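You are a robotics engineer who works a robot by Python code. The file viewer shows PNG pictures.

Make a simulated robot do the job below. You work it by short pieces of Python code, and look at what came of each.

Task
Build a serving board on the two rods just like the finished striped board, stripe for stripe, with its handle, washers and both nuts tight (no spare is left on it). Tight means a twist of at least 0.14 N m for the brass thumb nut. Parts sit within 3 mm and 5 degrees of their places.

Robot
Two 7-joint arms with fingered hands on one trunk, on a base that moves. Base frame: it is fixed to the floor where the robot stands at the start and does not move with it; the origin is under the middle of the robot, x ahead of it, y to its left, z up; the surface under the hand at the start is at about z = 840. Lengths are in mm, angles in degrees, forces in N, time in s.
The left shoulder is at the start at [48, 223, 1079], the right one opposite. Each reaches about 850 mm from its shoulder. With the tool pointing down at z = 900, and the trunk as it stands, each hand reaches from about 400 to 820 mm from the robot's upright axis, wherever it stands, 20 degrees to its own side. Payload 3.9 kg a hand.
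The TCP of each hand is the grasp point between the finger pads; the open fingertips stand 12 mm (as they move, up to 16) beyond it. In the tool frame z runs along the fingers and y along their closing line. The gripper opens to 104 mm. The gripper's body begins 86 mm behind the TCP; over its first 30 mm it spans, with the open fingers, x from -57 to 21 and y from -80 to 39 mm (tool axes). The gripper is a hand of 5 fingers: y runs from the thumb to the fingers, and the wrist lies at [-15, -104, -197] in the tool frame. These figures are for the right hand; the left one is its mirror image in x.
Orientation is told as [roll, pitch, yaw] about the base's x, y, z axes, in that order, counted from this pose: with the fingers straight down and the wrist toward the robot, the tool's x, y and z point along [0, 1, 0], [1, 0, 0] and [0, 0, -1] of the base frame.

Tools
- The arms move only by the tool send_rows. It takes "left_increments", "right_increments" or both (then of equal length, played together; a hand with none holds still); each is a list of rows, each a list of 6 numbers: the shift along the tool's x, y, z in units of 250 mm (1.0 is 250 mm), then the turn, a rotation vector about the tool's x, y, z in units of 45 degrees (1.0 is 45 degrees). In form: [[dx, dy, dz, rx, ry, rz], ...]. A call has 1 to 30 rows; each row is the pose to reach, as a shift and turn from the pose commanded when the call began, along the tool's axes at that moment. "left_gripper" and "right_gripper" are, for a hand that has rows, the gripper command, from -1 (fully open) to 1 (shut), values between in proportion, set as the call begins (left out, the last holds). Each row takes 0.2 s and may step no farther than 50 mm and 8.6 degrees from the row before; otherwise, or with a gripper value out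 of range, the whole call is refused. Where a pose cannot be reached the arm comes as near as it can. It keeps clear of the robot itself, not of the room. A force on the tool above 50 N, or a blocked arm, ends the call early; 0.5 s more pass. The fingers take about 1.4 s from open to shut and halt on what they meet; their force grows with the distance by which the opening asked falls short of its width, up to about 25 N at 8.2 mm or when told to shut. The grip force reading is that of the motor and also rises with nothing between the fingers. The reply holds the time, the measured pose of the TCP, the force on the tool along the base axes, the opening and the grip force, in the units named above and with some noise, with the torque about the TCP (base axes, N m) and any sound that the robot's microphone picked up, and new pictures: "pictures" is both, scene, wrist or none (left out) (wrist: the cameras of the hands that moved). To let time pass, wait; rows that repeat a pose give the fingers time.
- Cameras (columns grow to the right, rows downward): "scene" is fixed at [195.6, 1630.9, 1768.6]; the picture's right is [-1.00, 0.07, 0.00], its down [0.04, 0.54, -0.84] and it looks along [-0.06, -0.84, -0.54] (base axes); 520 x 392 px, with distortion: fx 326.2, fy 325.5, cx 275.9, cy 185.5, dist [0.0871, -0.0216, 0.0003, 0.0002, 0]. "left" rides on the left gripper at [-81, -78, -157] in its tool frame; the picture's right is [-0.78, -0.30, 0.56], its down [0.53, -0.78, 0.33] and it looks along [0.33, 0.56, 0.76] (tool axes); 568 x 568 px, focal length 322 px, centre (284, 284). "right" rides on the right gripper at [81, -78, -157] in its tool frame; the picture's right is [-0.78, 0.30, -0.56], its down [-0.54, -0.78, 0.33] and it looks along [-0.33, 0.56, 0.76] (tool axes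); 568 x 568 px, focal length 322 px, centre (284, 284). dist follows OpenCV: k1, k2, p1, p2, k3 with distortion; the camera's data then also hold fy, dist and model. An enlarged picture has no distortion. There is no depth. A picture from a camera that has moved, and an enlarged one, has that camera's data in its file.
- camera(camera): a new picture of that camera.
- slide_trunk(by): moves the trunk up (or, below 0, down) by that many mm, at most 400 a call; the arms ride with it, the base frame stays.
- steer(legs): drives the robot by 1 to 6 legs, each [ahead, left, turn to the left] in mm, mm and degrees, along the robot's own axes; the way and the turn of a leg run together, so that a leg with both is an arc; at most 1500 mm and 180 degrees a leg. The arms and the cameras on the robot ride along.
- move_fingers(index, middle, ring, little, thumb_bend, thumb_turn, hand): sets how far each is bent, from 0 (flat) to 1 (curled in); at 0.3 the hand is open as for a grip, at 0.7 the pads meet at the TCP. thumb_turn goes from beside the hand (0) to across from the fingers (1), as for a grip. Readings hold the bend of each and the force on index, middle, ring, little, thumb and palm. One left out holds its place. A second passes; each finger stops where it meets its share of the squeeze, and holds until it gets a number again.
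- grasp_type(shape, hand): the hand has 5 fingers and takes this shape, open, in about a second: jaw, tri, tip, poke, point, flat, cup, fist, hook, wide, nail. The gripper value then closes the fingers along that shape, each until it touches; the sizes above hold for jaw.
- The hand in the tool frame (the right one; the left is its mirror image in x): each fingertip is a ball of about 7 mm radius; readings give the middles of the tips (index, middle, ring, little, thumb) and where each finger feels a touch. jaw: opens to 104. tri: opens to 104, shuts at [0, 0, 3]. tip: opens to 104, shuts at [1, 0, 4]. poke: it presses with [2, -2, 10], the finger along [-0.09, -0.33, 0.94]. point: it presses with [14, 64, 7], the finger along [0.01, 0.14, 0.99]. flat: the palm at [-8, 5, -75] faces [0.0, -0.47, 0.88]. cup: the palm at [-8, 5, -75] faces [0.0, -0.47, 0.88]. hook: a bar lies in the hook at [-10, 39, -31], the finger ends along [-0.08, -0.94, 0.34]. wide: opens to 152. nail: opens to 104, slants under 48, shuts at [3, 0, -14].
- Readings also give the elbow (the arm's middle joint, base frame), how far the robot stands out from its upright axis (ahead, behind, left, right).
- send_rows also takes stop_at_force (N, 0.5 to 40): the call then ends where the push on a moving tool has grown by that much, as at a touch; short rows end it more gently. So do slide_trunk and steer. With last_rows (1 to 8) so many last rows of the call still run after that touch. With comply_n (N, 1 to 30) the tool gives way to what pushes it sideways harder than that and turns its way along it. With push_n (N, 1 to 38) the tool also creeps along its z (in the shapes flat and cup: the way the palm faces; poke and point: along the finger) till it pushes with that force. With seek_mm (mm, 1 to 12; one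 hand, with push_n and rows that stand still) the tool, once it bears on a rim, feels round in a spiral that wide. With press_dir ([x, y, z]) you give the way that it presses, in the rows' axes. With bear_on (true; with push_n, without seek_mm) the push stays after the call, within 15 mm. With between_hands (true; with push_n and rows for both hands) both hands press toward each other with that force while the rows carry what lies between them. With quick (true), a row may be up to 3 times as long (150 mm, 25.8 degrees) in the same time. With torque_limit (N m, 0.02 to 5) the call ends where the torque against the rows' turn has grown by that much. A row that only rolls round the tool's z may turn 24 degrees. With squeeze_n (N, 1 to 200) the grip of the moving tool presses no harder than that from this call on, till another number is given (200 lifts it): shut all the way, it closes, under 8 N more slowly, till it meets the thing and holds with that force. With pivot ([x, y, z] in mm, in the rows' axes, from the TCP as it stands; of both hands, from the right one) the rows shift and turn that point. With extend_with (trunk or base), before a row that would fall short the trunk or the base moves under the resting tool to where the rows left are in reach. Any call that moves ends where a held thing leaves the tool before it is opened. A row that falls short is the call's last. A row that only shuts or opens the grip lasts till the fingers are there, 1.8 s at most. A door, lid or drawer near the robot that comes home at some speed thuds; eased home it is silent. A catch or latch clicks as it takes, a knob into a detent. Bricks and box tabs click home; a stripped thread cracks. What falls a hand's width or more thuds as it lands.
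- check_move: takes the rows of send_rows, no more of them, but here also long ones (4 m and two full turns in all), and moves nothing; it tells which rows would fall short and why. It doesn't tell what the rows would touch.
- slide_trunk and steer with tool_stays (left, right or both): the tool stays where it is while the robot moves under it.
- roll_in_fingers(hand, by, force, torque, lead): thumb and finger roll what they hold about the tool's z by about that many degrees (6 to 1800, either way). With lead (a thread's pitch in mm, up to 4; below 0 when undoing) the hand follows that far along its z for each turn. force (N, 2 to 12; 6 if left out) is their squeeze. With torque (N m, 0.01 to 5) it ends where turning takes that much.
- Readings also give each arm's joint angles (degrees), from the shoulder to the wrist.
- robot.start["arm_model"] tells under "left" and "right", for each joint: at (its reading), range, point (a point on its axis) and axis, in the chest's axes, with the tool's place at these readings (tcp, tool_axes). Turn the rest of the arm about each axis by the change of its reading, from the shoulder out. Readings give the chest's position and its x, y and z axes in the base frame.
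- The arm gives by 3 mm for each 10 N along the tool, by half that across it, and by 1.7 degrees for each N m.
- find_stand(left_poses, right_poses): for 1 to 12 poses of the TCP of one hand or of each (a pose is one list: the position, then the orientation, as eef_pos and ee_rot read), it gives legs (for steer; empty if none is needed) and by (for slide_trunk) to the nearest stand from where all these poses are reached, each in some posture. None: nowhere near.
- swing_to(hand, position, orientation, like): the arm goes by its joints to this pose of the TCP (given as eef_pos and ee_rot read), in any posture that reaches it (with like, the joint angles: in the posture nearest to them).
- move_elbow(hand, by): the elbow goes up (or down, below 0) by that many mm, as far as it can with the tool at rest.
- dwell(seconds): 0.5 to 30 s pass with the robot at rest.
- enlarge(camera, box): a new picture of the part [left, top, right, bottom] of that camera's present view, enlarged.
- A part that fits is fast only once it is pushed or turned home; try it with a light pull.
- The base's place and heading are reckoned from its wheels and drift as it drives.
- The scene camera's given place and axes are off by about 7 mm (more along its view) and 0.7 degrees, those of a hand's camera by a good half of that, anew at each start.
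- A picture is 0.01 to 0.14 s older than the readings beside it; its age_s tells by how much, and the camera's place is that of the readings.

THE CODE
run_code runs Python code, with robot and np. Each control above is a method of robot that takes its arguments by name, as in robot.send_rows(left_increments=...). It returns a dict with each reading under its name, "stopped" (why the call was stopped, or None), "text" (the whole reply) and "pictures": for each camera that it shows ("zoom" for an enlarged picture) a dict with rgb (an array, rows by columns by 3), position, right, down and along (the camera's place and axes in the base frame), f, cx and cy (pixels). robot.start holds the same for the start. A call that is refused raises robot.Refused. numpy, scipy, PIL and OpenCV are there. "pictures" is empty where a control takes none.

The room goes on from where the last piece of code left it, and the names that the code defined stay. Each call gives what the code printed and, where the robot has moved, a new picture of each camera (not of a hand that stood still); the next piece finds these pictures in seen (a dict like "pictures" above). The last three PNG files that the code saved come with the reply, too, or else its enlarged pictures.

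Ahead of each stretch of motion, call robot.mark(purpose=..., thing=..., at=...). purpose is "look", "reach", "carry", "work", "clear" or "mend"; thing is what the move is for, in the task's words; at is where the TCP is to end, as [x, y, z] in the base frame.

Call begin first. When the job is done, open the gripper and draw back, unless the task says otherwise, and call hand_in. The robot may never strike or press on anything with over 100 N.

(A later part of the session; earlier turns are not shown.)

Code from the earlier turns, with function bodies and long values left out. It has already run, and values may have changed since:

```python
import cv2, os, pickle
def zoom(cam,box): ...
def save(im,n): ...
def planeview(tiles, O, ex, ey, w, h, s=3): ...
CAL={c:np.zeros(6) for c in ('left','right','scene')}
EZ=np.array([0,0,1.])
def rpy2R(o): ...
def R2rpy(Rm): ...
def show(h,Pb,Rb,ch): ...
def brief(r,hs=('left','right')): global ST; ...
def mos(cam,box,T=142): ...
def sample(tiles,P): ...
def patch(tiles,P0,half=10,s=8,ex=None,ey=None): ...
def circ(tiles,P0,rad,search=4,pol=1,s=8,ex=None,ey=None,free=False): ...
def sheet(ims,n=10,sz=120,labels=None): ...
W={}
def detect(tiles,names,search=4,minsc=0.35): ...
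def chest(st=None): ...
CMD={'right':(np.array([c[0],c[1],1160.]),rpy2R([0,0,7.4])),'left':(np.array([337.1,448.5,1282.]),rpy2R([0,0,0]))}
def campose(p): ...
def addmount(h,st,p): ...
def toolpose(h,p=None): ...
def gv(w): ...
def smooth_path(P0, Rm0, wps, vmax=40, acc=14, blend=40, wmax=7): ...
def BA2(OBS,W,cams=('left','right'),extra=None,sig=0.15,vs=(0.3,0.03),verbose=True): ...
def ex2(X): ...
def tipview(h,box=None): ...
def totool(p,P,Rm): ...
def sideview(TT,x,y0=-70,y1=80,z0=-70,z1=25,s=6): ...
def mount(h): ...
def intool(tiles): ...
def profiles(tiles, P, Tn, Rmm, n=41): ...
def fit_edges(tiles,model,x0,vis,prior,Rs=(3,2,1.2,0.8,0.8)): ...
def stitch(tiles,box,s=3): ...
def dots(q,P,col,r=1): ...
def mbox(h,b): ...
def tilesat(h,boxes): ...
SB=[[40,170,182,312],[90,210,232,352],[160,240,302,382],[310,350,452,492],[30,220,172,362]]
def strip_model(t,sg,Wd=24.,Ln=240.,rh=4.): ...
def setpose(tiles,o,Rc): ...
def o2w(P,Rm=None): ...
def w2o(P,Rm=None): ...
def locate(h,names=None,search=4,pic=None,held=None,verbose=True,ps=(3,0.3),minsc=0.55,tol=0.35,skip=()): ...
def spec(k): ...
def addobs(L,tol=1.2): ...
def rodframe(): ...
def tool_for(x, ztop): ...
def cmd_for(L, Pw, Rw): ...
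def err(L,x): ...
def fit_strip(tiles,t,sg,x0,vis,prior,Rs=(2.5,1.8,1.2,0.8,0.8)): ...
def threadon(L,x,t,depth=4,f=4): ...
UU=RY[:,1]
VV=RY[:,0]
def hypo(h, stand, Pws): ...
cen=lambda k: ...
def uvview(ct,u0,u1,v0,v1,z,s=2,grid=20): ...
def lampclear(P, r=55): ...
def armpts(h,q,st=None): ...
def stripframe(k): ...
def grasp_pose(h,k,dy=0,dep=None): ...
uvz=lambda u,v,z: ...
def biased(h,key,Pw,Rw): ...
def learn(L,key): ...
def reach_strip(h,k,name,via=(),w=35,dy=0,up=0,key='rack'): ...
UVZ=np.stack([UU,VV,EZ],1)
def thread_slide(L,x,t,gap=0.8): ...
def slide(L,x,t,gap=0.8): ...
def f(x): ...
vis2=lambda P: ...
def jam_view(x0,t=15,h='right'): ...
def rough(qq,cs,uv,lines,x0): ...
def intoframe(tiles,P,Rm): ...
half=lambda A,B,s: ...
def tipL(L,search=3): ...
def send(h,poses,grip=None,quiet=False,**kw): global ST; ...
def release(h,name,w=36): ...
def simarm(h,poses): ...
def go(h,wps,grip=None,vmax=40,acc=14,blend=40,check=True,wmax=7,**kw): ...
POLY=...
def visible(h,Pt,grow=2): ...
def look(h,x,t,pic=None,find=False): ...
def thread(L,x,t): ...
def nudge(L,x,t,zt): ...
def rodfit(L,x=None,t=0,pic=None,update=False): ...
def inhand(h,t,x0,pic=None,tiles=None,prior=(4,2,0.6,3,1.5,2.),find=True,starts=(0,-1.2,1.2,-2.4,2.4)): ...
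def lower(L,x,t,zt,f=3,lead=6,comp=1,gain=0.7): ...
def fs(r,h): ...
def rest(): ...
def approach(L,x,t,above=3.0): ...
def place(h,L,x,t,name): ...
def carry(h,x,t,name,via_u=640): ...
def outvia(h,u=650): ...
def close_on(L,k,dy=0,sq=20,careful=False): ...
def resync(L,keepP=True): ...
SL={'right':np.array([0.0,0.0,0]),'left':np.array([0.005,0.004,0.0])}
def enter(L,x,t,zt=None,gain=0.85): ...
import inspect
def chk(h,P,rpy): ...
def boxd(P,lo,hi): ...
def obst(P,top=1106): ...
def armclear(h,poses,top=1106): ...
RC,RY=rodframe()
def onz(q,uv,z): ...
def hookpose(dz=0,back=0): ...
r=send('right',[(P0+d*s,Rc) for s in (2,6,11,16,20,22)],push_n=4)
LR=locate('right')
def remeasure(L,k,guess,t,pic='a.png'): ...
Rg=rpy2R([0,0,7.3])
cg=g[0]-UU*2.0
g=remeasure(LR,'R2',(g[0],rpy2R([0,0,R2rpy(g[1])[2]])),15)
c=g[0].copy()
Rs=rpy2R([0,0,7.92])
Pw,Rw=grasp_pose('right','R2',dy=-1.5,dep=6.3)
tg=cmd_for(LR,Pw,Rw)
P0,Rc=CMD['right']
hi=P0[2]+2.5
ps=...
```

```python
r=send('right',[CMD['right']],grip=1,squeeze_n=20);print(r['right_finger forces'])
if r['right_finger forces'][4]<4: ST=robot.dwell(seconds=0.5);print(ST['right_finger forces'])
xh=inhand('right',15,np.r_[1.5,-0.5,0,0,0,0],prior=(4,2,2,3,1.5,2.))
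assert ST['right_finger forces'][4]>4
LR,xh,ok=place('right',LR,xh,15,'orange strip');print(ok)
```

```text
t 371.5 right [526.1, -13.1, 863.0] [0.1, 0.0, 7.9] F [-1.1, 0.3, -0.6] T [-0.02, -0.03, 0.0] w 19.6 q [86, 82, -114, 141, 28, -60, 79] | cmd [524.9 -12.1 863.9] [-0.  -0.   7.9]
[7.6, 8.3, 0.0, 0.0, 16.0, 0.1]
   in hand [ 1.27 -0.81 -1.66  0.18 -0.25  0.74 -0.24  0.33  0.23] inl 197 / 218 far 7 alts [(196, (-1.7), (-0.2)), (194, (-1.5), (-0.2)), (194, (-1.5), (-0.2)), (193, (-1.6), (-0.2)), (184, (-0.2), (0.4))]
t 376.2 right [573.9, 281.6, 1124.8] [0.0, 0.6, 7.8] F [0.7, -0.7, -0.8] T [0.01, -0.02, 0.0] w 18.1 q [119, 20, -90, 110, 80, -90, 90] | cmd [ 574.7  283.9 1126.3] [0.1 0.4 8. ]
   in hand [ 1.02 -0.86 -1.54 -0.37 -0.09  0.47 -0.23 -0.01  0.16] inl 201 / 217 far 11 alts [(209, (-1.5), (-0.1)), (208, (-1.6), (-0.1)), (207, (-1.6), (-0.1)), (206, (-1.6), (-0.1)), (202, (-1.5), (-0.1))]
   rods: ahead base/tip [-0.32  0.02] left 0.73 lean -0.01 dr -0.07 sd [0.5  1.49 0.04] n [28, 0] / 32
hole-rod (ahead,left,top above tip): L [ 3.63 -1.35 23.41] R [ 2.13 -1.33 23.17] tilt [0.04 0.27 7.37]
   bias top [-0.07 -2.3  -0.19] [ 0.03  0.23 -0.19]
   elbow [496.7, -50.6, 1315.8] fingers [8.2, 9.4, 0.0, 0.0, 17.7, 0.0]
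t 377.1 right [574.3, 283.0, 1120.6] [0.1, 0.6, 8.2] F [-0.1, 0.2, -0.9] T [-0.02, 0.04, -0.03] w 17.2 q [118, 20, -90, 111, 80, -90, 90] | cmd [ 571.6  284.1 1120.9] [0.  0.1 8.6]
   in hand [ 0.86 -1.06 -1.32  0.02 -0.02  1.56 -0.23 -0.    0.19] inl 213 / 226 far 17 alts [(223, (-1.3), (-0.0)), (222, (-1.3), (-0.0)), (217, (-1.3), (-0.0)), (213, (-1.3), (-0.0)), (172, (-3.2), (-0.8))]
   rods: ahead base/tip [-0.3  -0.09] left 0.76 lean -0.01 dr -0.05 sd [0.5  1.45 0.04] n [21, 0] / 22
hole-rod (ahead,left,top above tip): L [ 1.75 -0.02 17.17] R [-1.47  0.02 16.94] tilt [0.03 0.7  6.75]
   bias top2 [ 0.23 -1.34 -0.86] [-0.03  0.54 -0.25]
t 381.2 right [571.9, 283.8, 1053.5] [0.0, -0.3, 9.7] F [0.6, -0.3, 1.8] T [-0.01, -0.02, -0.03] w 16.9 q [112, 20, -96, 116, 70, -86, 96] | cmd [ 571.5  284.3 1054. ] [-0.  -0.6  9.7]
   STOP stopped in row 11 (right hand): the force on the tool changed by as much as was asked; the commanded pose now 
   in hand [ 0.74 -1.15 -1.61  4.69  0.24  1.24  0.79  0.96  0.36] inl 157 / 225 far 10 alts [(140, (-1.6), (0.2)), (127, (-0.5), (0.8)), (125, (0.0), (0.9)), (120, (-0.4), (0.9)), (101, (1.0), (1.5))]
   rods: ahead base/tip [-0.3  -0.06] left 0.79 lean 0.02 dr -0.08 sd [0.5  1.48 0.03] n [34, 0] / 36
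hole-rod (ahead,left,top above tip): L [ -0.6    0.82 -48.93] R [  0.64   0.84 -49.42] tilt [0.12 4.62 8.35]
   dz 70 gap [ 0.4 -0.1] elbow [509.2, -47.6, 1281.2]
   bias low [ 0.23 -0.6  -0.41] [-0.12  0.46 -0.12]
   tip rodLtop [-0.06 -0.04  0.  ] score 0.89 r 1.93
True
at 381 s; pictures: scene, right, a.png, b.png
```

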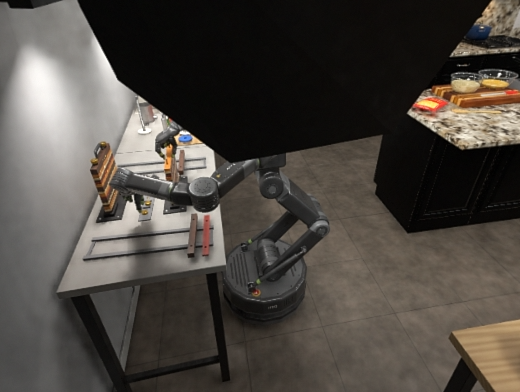

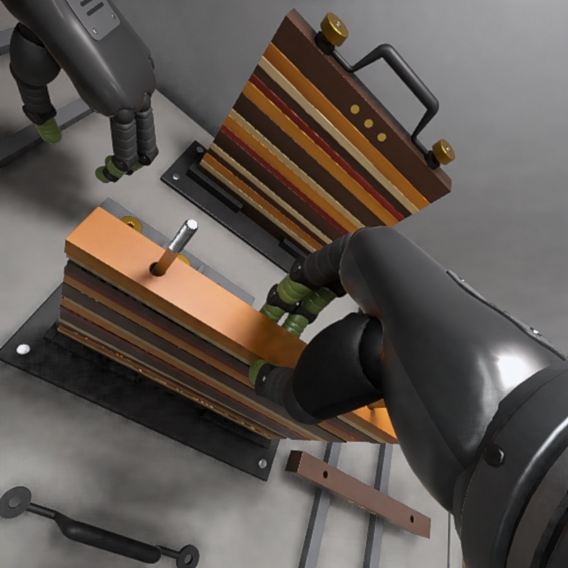

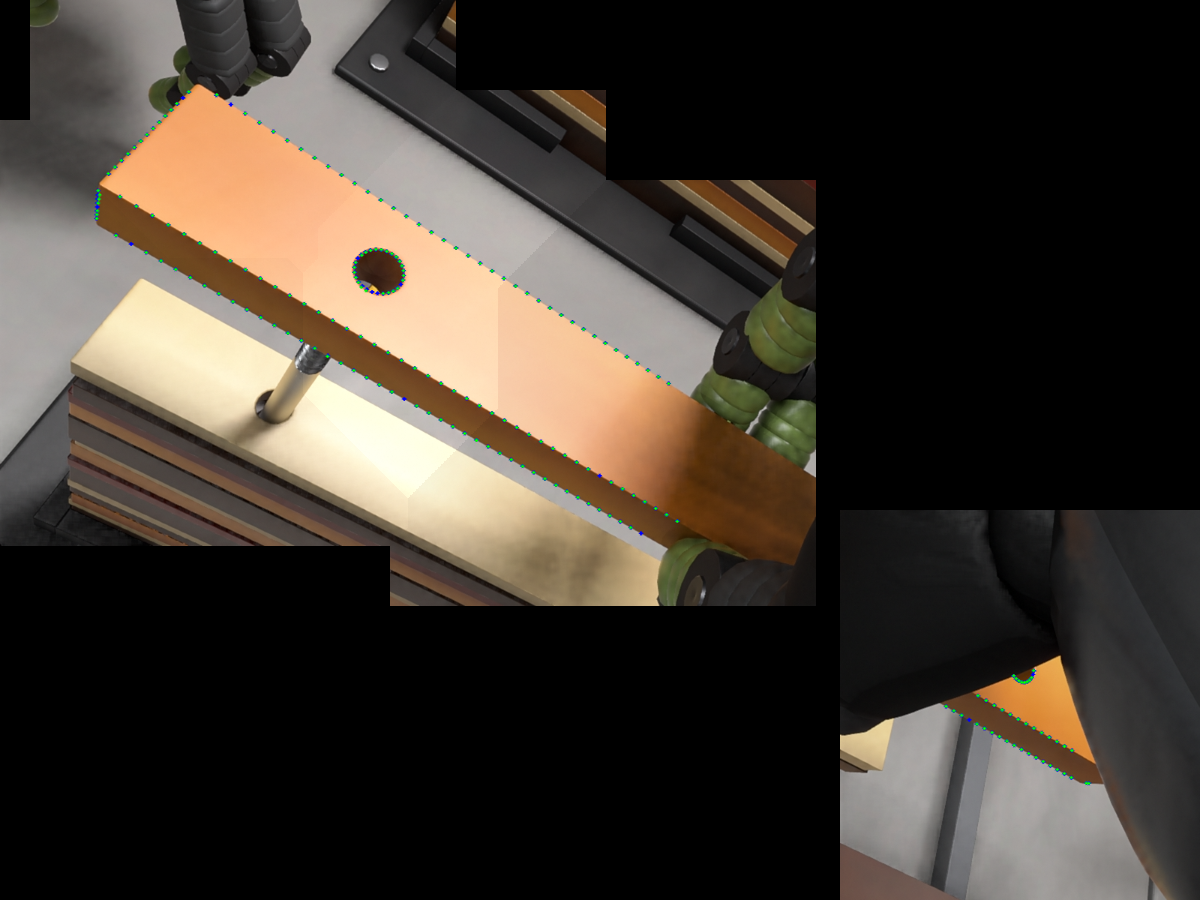

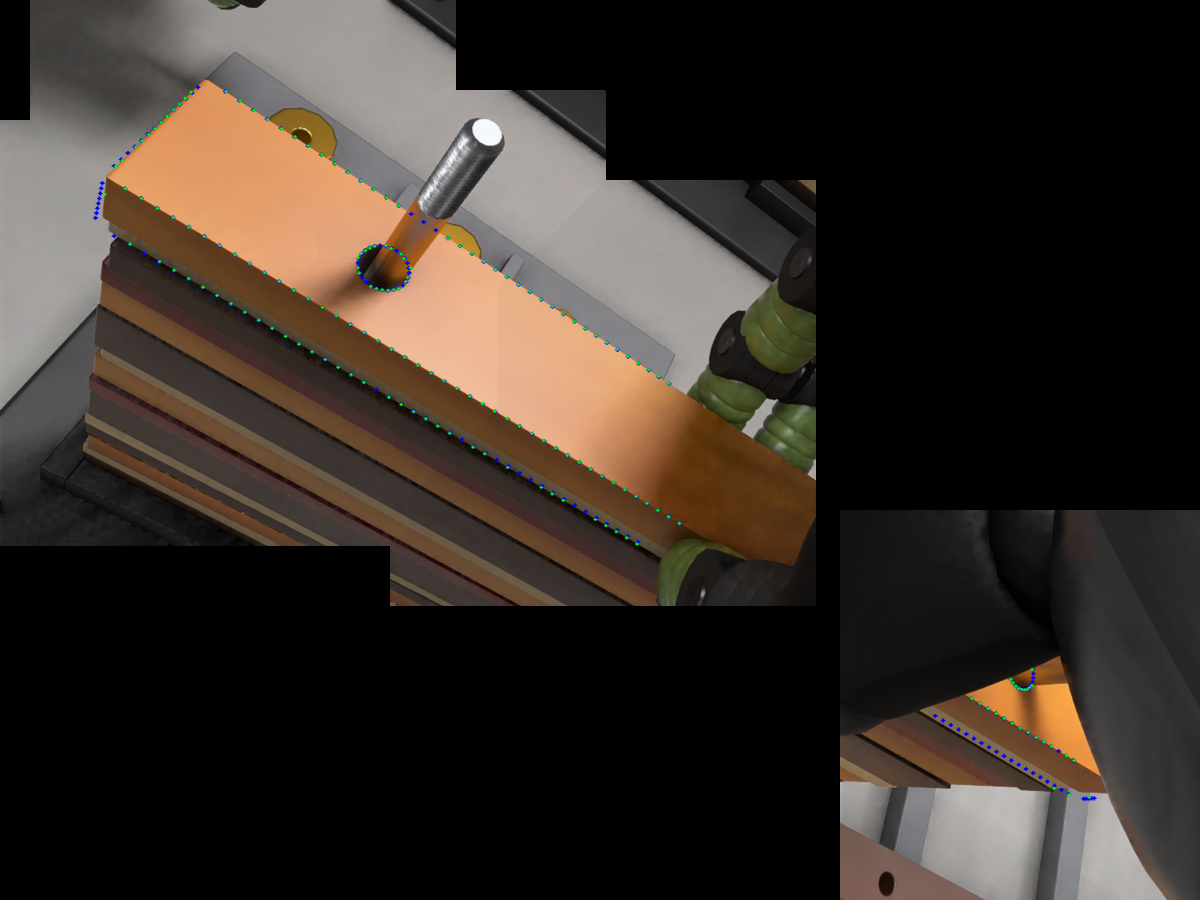

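```python
release('right','orange strip'); ZS=1055.0
P0,Rc=CMD['right']
LR=reach_strip('right','R3','dotted brown strip',via=[(np.r_[P0[:2],1150],Rc),(w2o(uvz(595,5,1138)),RY)],w=35)
xh=close_on(LR,'R3')
```

```text
released 35.0 382.9 [-0.4, -0.5, -0.5]
t 387.7 right [592.7, -3.8, 872.6] [0.2, 0.5, 7.5] F [0.0, 0.3, 0.0] T [-0.01, 0.01, 0.04] w 34.1 q [93, 74, -112, 130, 39, -58, 74] | cmd [591.1  -2.7 874.6] [-0.2  0.3  7.3]
right located: tool [591.97  -5.34 873.49] [0.23 0.58 7.53] shift [-0.5  -0.99  0.39] [-0.02  0.02  0.05] n 2 sd [0.31 0.27 0.51 0.08 0.08 0.08] rms 0.05 out []
   bias rack [ 1.09 -1.03 -1.13] [0.41 0.35 0.2 ]
   off (ahead,left,up) [ 0.58 -0.33  0.07] elbow [358.7, -286.6, 1167.0]
t 388.4 right [591.2, -3.0, 873.4] [-0.4, 0.2, 7.5] F [0.4, -0.1, 0.7] T [-0.03, -0.02, -0.04] w 21.0 q [93, 74, -112, 131, 38, -59, 75] | cmd [590.5  -2.5 874.5] [-0.4 -0.3  7.4]
   fingers [1.6, 0.1, 0.1, 0.0, 1.3, 0.1]
   in hand [ 1.64 -1.03 -2.34 -0.34  0.29 -0.41 -0.22  0.2   0.2 ] inl 215 / 233 far 18 alts [(218, (-2.3), (0.3)), (216, (-2.5), (0.3)), (215, (-2.4), (0.3)), (214, (-2.4), (0.3)), (212, (-2.4), (0.3))]
Traceback (most recent call last):
  File "code110", line 4, in <module>
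    xh=close_on(LR,'R3')
  File "code78", line 9, in close_on
    x=inhand(h,TH[k],x0,prior=(4,2,2,3,1.5,2.));assert 15<r[h+'_gripper_width']<24.5 and r[h+'_finger forces'][4]>4
                                                       ^^^^^^^^^^^^^^^^^^^^^^^^^^^^^^^^^^^^^^^^^^^^^^^^^^^^^^^^^^^^
AssertionError
at 388 s; pictures: scene, right, 1995_zoom.png, 1996_zoom.png, 1997_zoom.png
```

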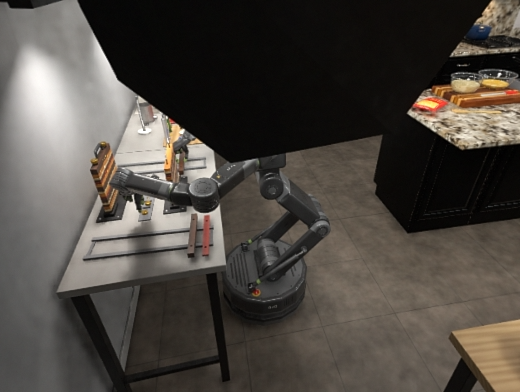

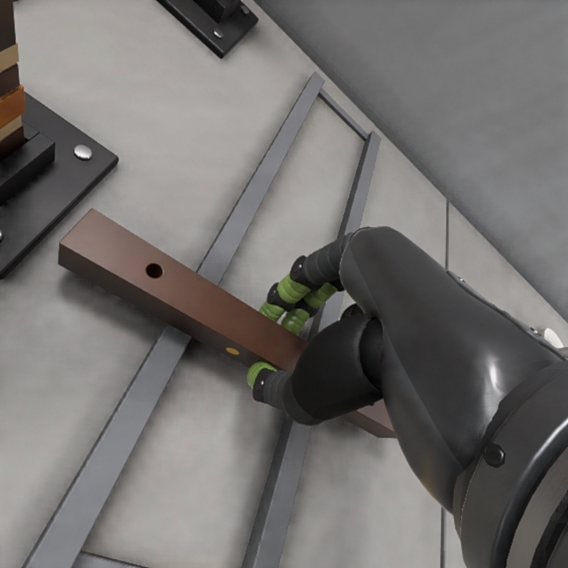

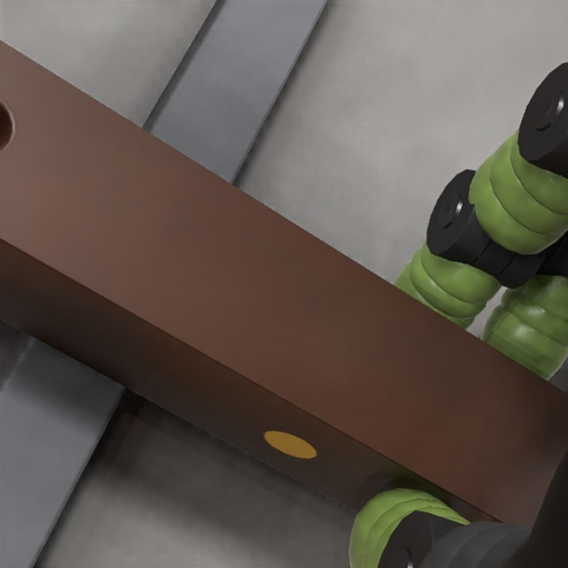

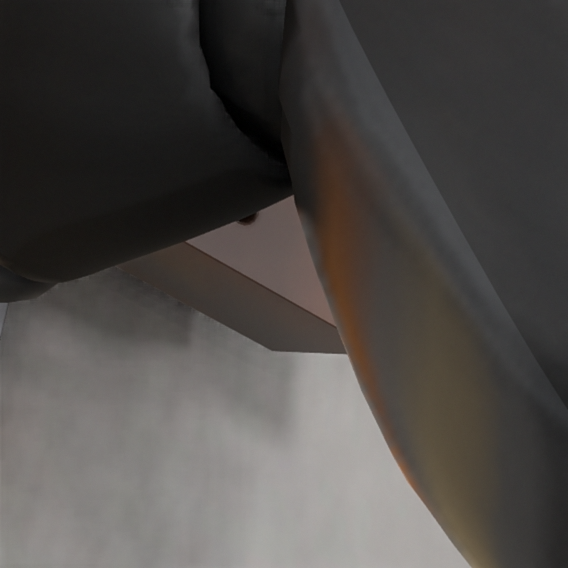

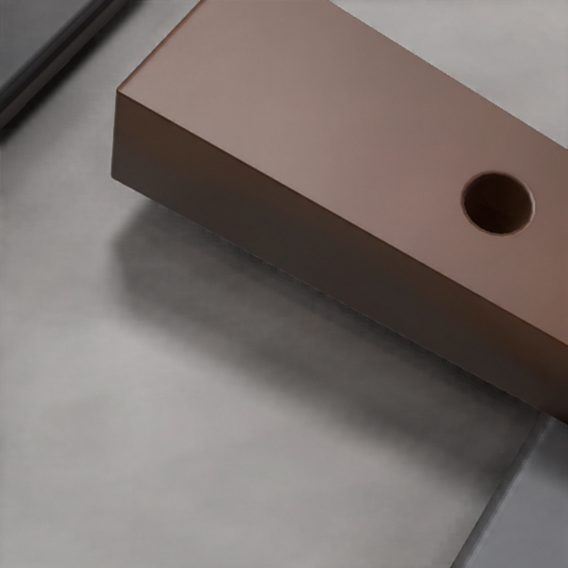

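```python
exec(inspect.getsource(carry).replace('vc+s*235','vc+s*252'))
ST=robot.dwell(seconds=0.5);print(ST['right_gripper_width'],ST['right_finger forces']);assert ST['right_finger forces'][4]>8
xh=inhand('right',26,np.array([1.64,-1.0,-2.3,0,0,0]),prior=(4,2,2,3,1.5,2.))
LR,xh,ok=place('right',LR,xh,26,'dotted brown strip');print(ok)
```

```text
18.2 [6.1, 3.6, 0.0, 0.0, 9.8, 0.0]
   in hand [ 1.54 -2.09 -2.27 -0.21  0.27 -0.41 -0.19  0.14  0.18] inl 220 / 238 far 21 alts [(226, (-2.3), (0.3)), (226, (-2.3), (0.3)), (224, (-2.3), (0.3)), (223, (-2.3), (0.3)), (216, (-2.3), (0.3))]
t 393.8 right [575.3, 285.9, 1136.1] [-0.3, 0.2, 8.1] F [-0.6, -0.5, -0.7] T [-0.01, -0.01, -0.02] w 15.9 q [123, 20, -91, 108, 83, -89, 89] | cmd [ 572.9  284.5 1137.3] [-0.3 -0.1  7.8]
   in hand [ 1.99 -1.5  -2.19  0.09 -1.05 -0.47 -0.12  0.09  0.22] inl 209 / 230 far 19 alts [(223, (-2.2), (-1.0)), (221, (-2.2), (-1.1)), (219, (-2.2), (-1.1)), (213, (-2.2), (-1.1)), (212, (-2.2), (-1.1))]
   rods: ahead base/tip [-0.29 -0.03] left 0.33 lean -0.0 dr -0.08 sd [0.5  1.5  0.08] n [9, 0] / 10
hole-rod (ahead,left,top above tip): L [ 1.13  2.78 32.28] R [ 2.45  2.84 35.95] tilt [-1.37  0.26  8.37]
   bias top [ 0.86 -0.25 -0.99] [-0.02  0.28  0.1 ]
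   elbow [488.5, -45.3, 1330.6] fingers [11.5, 7.3, 0.0, 0.0, 18.9, 0.1]
t 394.7 right [574.0, 281.5, 1129.6] [1.1, 0.0, 7.5] F [0.3, 0.1, -0.8] T [-0.01, 0.0, -0.02] w 16.0 q [122, 21, -91, 110, 82, -88, 91] | cmd [ 571.5  282.  1132.1] [ 1.  -0.4  7.3]
   in hand [ 1.31 -1.33 -2.05  0.23 -1.42 -0.84 -0.05  0.08  0.29] inl 208 / 227 far 16 alts [(219, (-2.1), (-1.4)), (217, (-2.1), (-1.4)), (214, (-2.1), (-1.4)), (211, (-2.1), (-1.4)), (210, (-2.0), (-1.4))]
   rods: ahead base/tip [-0.3  -0.35] left 0.63 lean -0.0 dr -0.02 sd [0.5  1.42 0.11] n [3, 0] / 4
hole-rod (ahead,left,top above tip): L [-0.44 -1.42 28.72] R [ 0.59 -1.4  29.06] tilt [-0.17  0.13  8.27]
   bias top2 [ 0.83 -1.23 -0.91] [0.18 0.3  0.11]
t 397.1 right [573.7, 282.6, 1103.8] [1.1, 0.0, 6.9] F [-0.8, 0.4, 0.6] T [-0.01, 0.04, -0.04] w 17.1 q [120, 20, -94, 112, 79, -87, 94] | cmd [ 571.2  283.5 1104. ] [ 1.2 -0.5  6.9]
   STOP stopped in row 7 (right hand): the force on the tool changed by as much as was asked; the commanded pose now l
   in hand [ 1.68 -1.31 -2.04  0.11 -1.38 -1.88  0.09 -0.07  0.43] inl 190 / 219 far 7 alts [(183, (-2.0), (-1.4)), (182, (-1.9), (-1.4)), (181, (-2.0), (-1.4)), (176, (-1.9), (-1.4)), (157, (-4.1), (-0.2))]
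Traceback (most recent call last):
  File "code60", line 2, in look
    L=locate(h,verbose=False);x=inhand(h,t,x,find=find,pic=pic);rodfit(L,x,t,update=True);e=err(L,x);return L,x,e
                                                                ~~~~~~^^^^^^^^^^^^^^^^^^^
  File "code64", line 4, in rodfit
    y,sd=_rf(L,x,t,pic,False)
         ~~~^^^^^^^^^^^^^^^^^
  File "code59", line 18, in rodfit
    B=np.array(B);S=np.array(S);K=np.array(K);uv=proj(q0,B);tiles=[];boxes=[]
                                                 ~~~~^^^^^^
  File "code2", line 16, in proj
    P=np.asarray(P,float)-p['position']
      ~~~~~~~~~~~~~~~~~~~^~~~~~~~~~~~~~
ValueError: operands could not be broadcast together with shapes (0,) (3,)
at 397 s; pictures: scene, right, a.png, b.png
```

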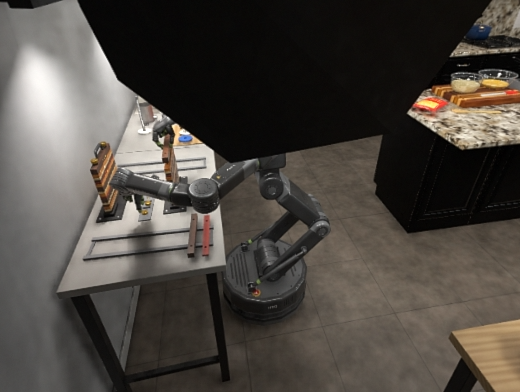

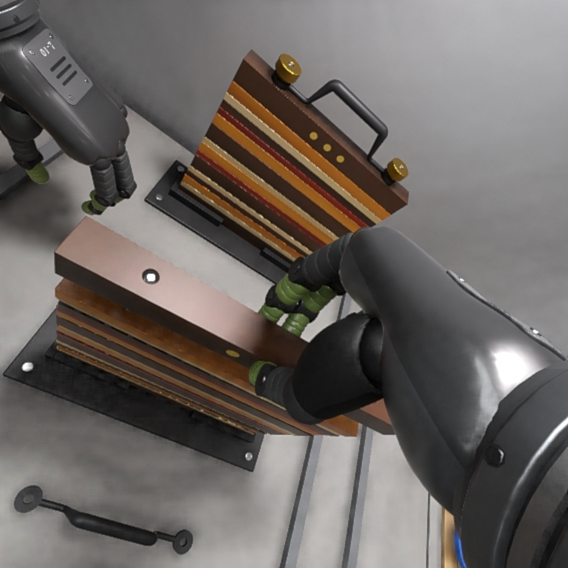

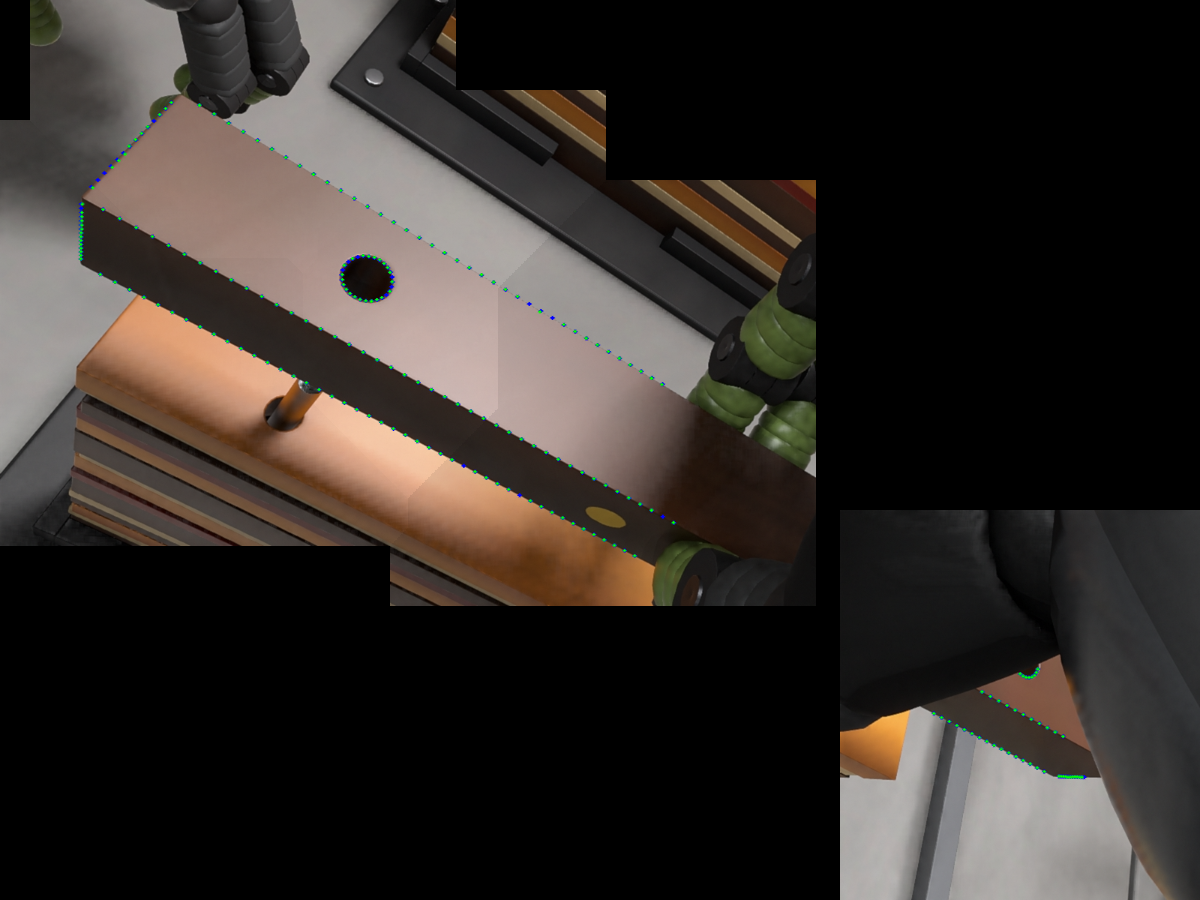

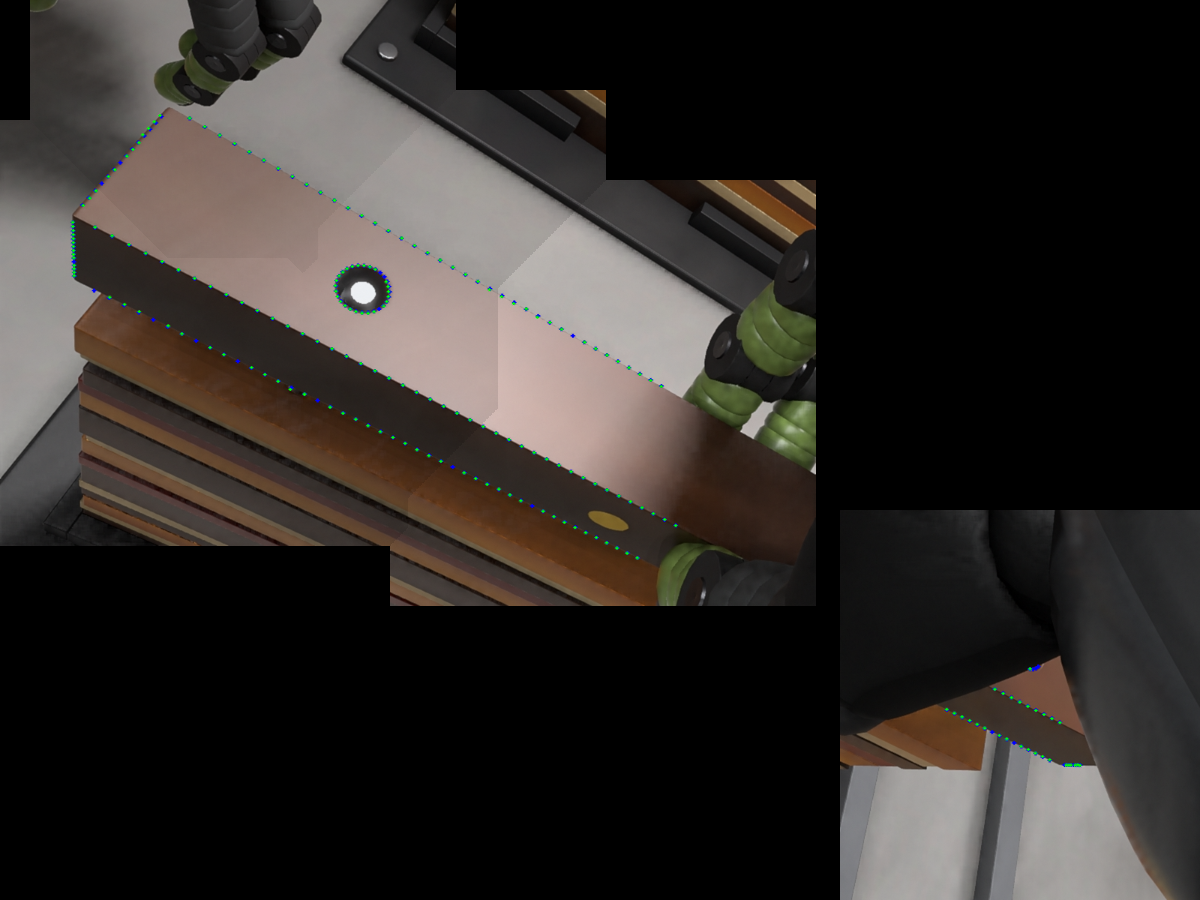

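```python
def look(h,x,t,pic=None,find=False):
    L=locate(h,verbose=False);x=inhand(h,t,x,find=find,pic=pic);e=err(L,x);return L,x,e
LR,xh,e=look('right',np.array([1.68,-1.31,-2.04,0.11,-1.38,-1.88]),26)
LR,xh,e=lower(LR,xh,26,ZS+26-3.5,gain=0.8)
```

```text
in hand [ 1.65 -1.34 -2.13  0.08 -1.36 -1.9   0.08 -0.02  0.45] inl 182 / 219 far 9 alts [(182, (-2.1), (-1.4)), (177, (-2.1), (-1.3)), (176, (-2.0), (-1.3)), (173, (-1.9), (-1.4)), (154, (-0.7), (-2.2))]
hole-rod (ahead,left,top above tip): L [-0.95  0.07  2.48] R [1.51 0.1  2.83] tilt [-0.18  0.08  8.78]
t 398.2 right [573.8, 283.6, 1103.1] [1.3, 0.0, 6.7] F [0.6, -0.3, -0.9] T [0.02, 0.0, -0.02] w 16.4 q [120, 20, -94, 113, 79, -87, 95] | cmd [ 571.2  283.5 1103.4] [ 1.2 -0.5  6.9]
   STOP stopped in row 2 (right hand): the force on the tool changed by as much as was asked; the commanded pose now l
   in hand [ 0.85 -0.97 -1.95  1.    0.19 -1.55  0.04  0.    0.39] inl 202 / 225 far 13 alts [(196, (-2.0), (0.2)), (194, (-1.9), (0.2)), (194, (-1.9), (0.2)), (193, (-1.8), (0.1)), (184, (-1.9), (0.2))]
hole-rod (ahead,left,top above tip): L [ 1.04 -0.3   3.39] R [ 1.78 -0.23 -1.05] tilt [1.54 0.99 8.19]
   dz 30.0 gap [26.7 22.3] elbow [496.9, -49.1, 1315.6]
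   bias low [ 1.86 -0.93  0.18] [ 0.04  0.54 -0.23]
at 398 s; pictures: scene, b.png
```

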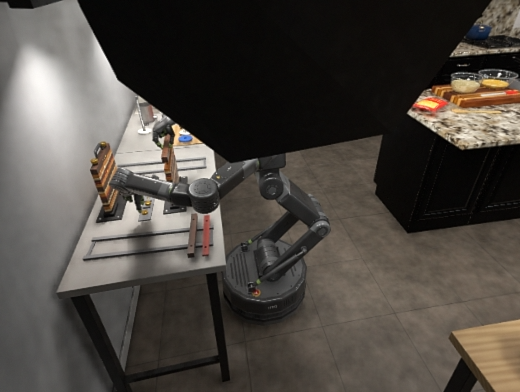

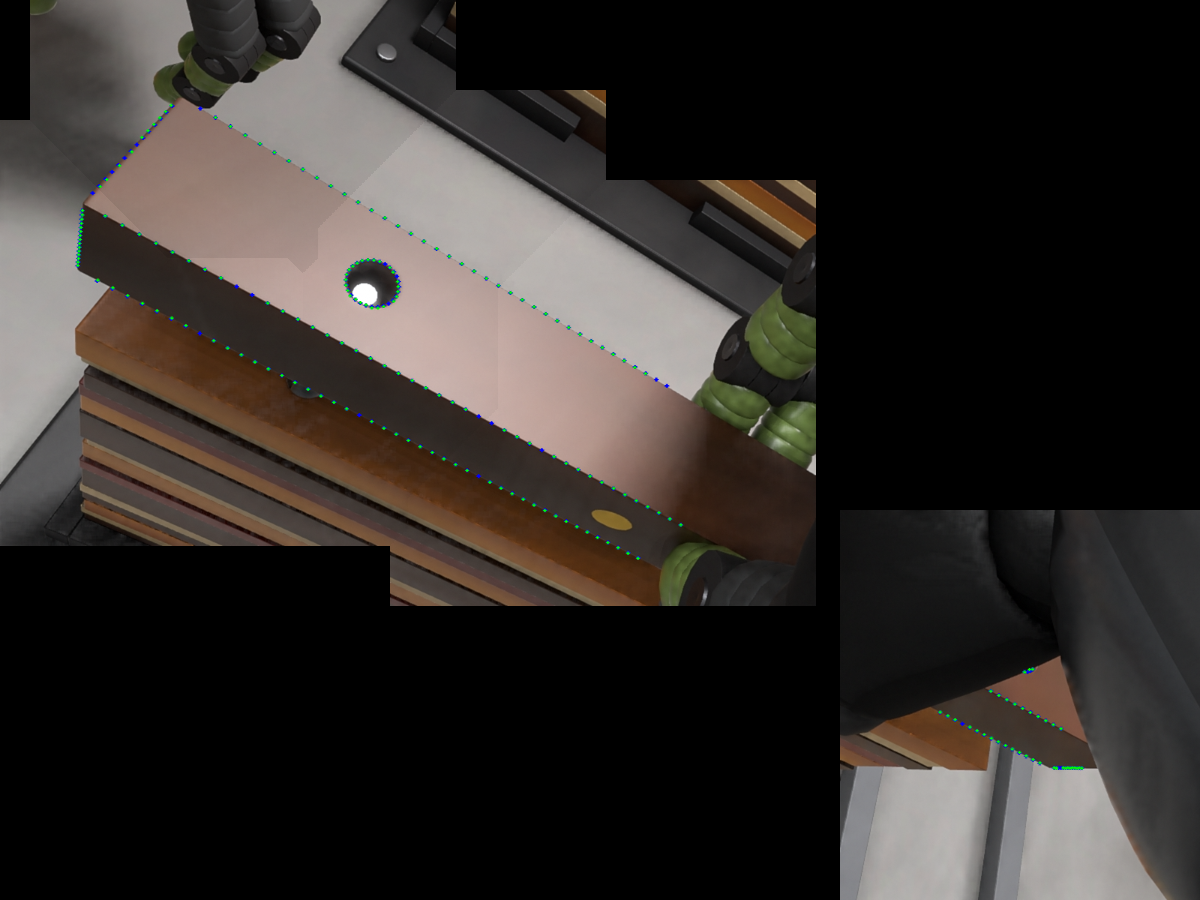

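```python
def lower2(L,x,t,zt,f=4,ex=(0,0,0),up=1.0):
    h=L['h'];z0=(L['P']+L['R']@x[:3])[2];dz=z0+up-zt;ex=UVZ@np.array(ex,float)
    Pa,Ra=tool_for(x,z0+up);a=cmd_for(L,Pa+ex,Ra);Pw,Rw=tool_for(x,zt);b=cmd_for(L,Pw+ex-UVZ@SL[h]*dz,Rw)
    ss=[s for s in (2,5,9) if s<dz];ss+=list(np.linspace(ss[-1],dz,int(np.ceil((dz-ss[-1])/10))+1)[1:])
    r=send(h,[a]+[(a[0]+(b[0]-a[0])*s/dz,b[1]) for s in ss],stop_at_force=f);L,x,e=look(h,x,t,pic='b.png');L['gap']=e[:,2]+rodframe()[0][2]-t-ZS
    print('   gap',L['gap'].round(1));return L,x,e
print(SL)
LR,xh,e=lower2(LR,xh,26,ZS+26-3.5,ex=(-0.5,0.3,0))
```

```text
{'right': array([0., 0., 0.]), 'left': array([0.005, 0.004, 0.   ])}
t 400.4 right [570.4, 281.9, 1077.9] [0.0, -1.4, 6.2] F [0.3, 0.1, 1.4] T [-0.03, 0.01, 0.0] w 16.5 q [118, 19, -96, 115, 75, -87, 98] | cmd [ 569.3  283.7 1075.4] [-0.3 -1.5  6.6]
   in hand [-0.54 -1.69 -4.26  0.52  1.02 -2.1   0.35 -0.11 -0.4 ] inl 174 / 221 far 13 alts [(168, (-4.3), (1.0)), (165, (-3.9), (0.8)), (159, (-3.0), (-0.0)), (157, (-3.2), (0.1)), (156, (-3.0), (0.1))]
hole-rod (ahead,left,top above tip): L [ -2.96  -1.34 -20.3 ] R [ -1.9   -1.3  -23.25] tilt [ 1.   -0.85  8.26]
   gap [3.1 0.1]
at 400 s; pictures: scene, right, b.png
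```

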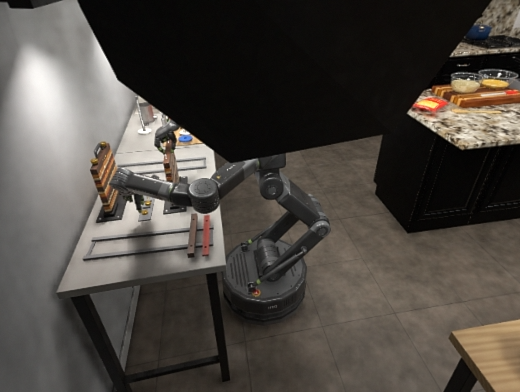

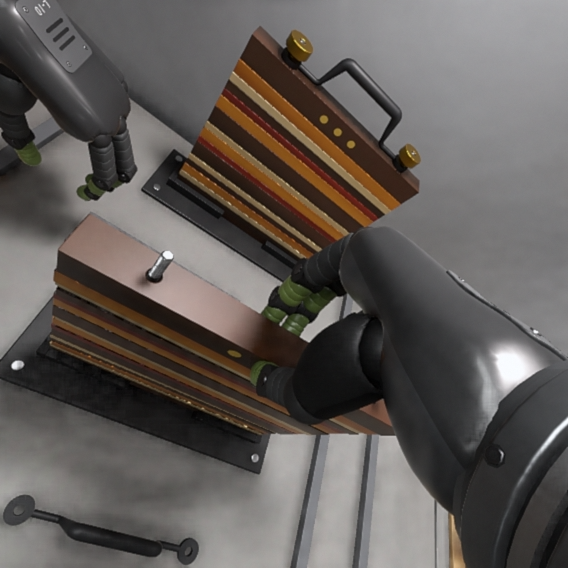

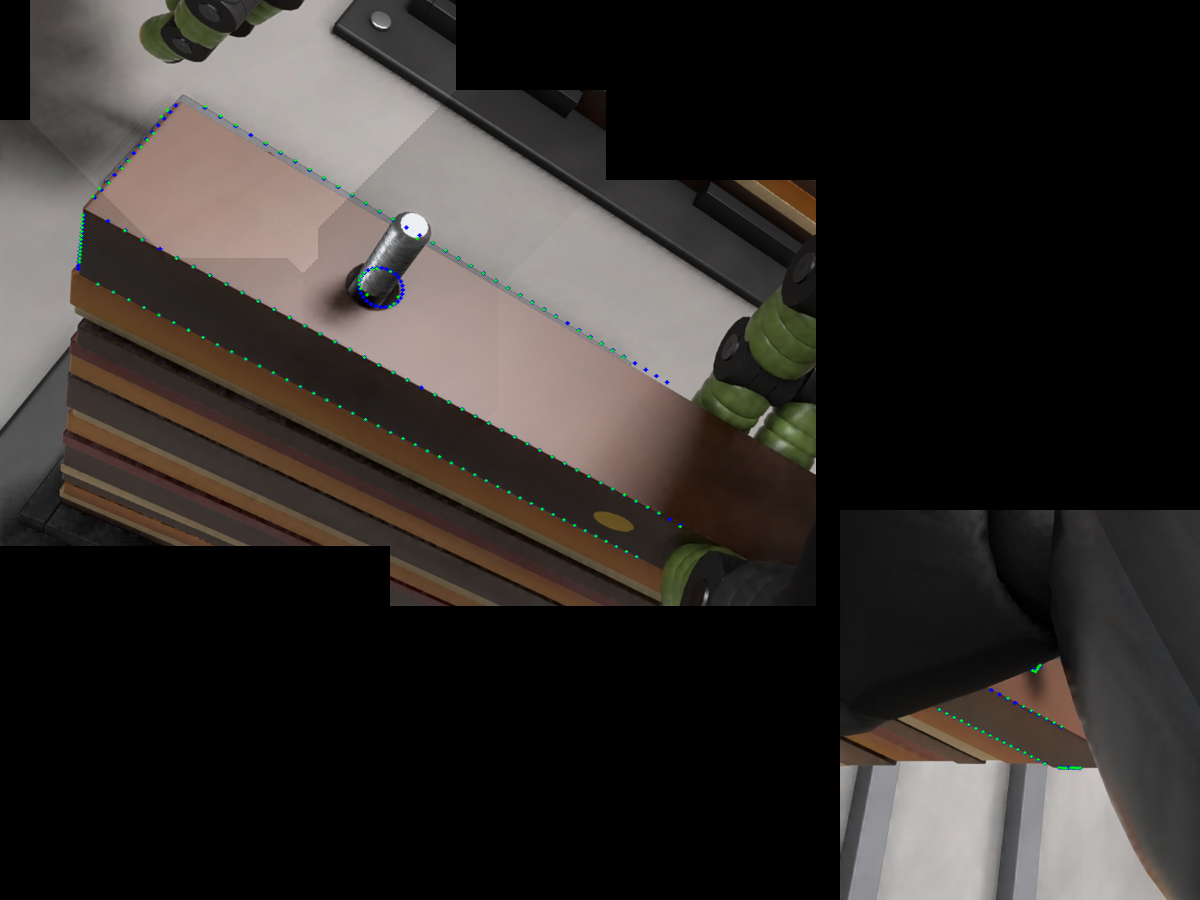

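```python
xh=inhand('right',26,np.array([1.2,-1.2,-2.5,1.0,0,-1.6]),prior=(1,1,0.4,2,0.5,1.),find=False,starts=(0,));e=err(LR,xh);print(e[:,2]+1104.3)
Ts=setpose([zoom('right',b) for b in ([260,10,360,110],[320,50,420,150],[360,110,460,210],[230,20,330,120],[290,90,390,190])],LR['o'],LR['Rc'])
im=planeview(Ts,uvz(871,335,1145),-VV,-EZ,270,100,5).copy()
for z in range(1050,1145,10): r_=int((1145-z)*5);cv2.line(im,(0,r_),(14,r_),(0,255,255),1);cv2.putText(im,str(z),(16,r_+4),0,0.4,(0,255,255),1)
for v in range(80,335,20): c_=int((335-v)*5);cv2.line(im,(c_,0),(c_,12),(0,255,255),1);cv2.putText(im,str(v),(c_-12,24),0,0.4,(0,255,255),1)
save(im,'a.png')
Th=setpose([zoom('right',b) for b in ([0,468,100,568],[50,468,150,568],[120,468,220,568])],LR['o'],LR['Rc'])
save(uvview(Th,440,500,90,290,844,s=6),'b.png')
save(np.hstack([Ts[0]['rgb'],Ts[2]['rgb']]),'c.png')
```

```text
in hand [ 0.41 -0.97 -2.9   0.54 -0.03 -1.73  0.67  0.2   0.29] inl 160 / 223 far 11 alts [(162, (-2.9), (-0.0))]
hole-rod (ahead,left,top above tip): L [ -1.64  -0.39 -23.11] R [ -1.66  -0.38 -23.14] tilt [-0.04 -0.81  7.89]
[1081.19356413 1081.15831836]
at 400 s; pictures: a.png, b.png, c.png
```

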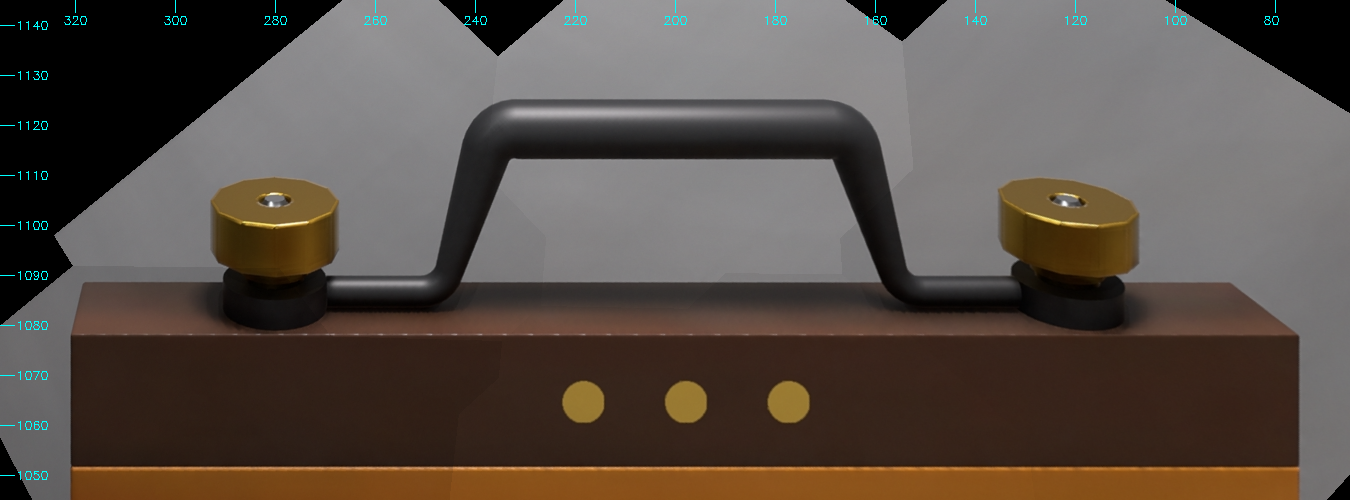

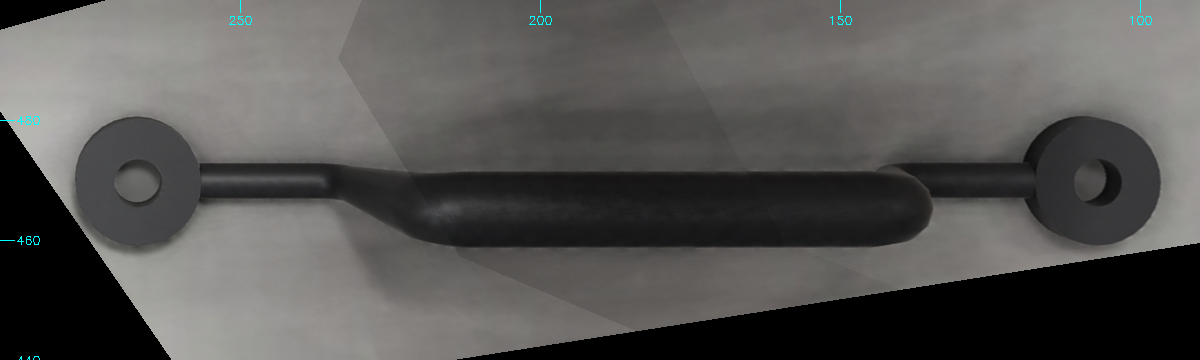

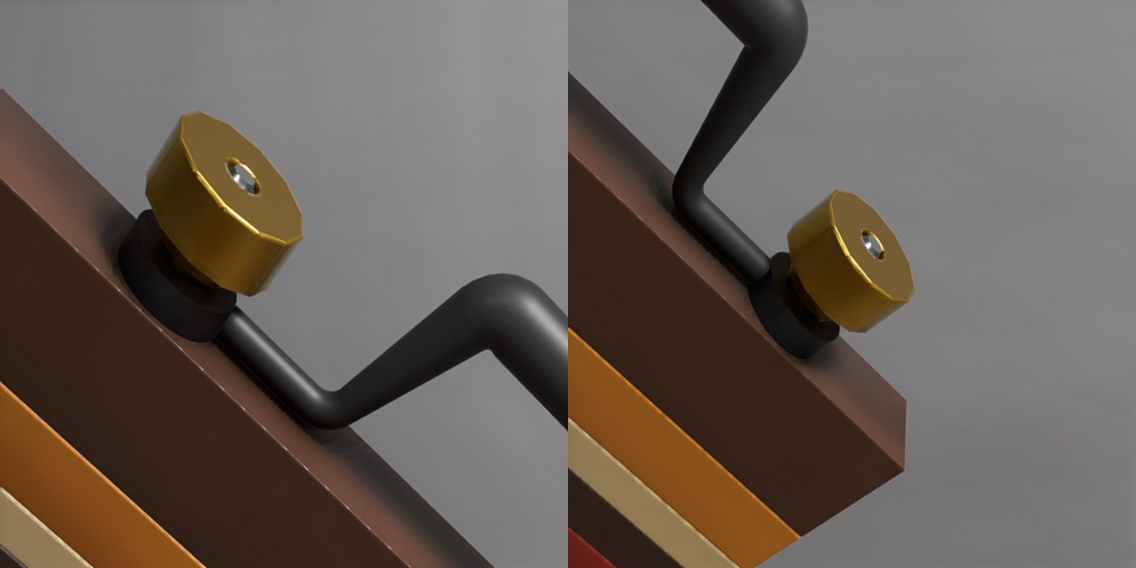

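```python
print(SB,POLY['right'].reshape(-1,2).tolist(),CAL)
```

```text
[[40, 170, 182, 312], [90, 210, 232, 352], [160, 240, 302, 382], [310, 350, 452, 492], [30, 220, 172, 362]] [[257.0, 314.0], [272.0, 280.0], [297.0, 252.0], [325.0, 234.0], [365.0, 220.0], [400.0, 226.0], [568.0, 330.0], [568.0, 568.0], [455.0, 568.0], [452.0, 500.0], [428.0, 478.0], [410.0, 462.0], [400.0, 444.0], [391.0, 424.0], [384.0, 399.0], [355.0, 410.0], [322.0, 426.0], [296.0, 424.0], [280.0, 408.0], [250.0, 398.0], [246.0, 376.0], [252.0, 358.0], [270.0, 357.0], [292.0, 362.0], [300.0, 342.0], [280.0, 338.0]] {'left': array([ 0.99023543,  1.16563069,  3.2770662 , -0.0726556 ,  0.06614761,  0.04422514]), 'right': array([ 2.69501216, -0.29717538, -2.34302057,  0.09460226, -0.08059031,  0.155905  ]), 'scene': array([ 8.0770745 ,  1.22807125,  6.59861969, -0.81663068,  0.11185678, -0.20537619])}
at 400 s; pictures: none, as the robot has not moved
```

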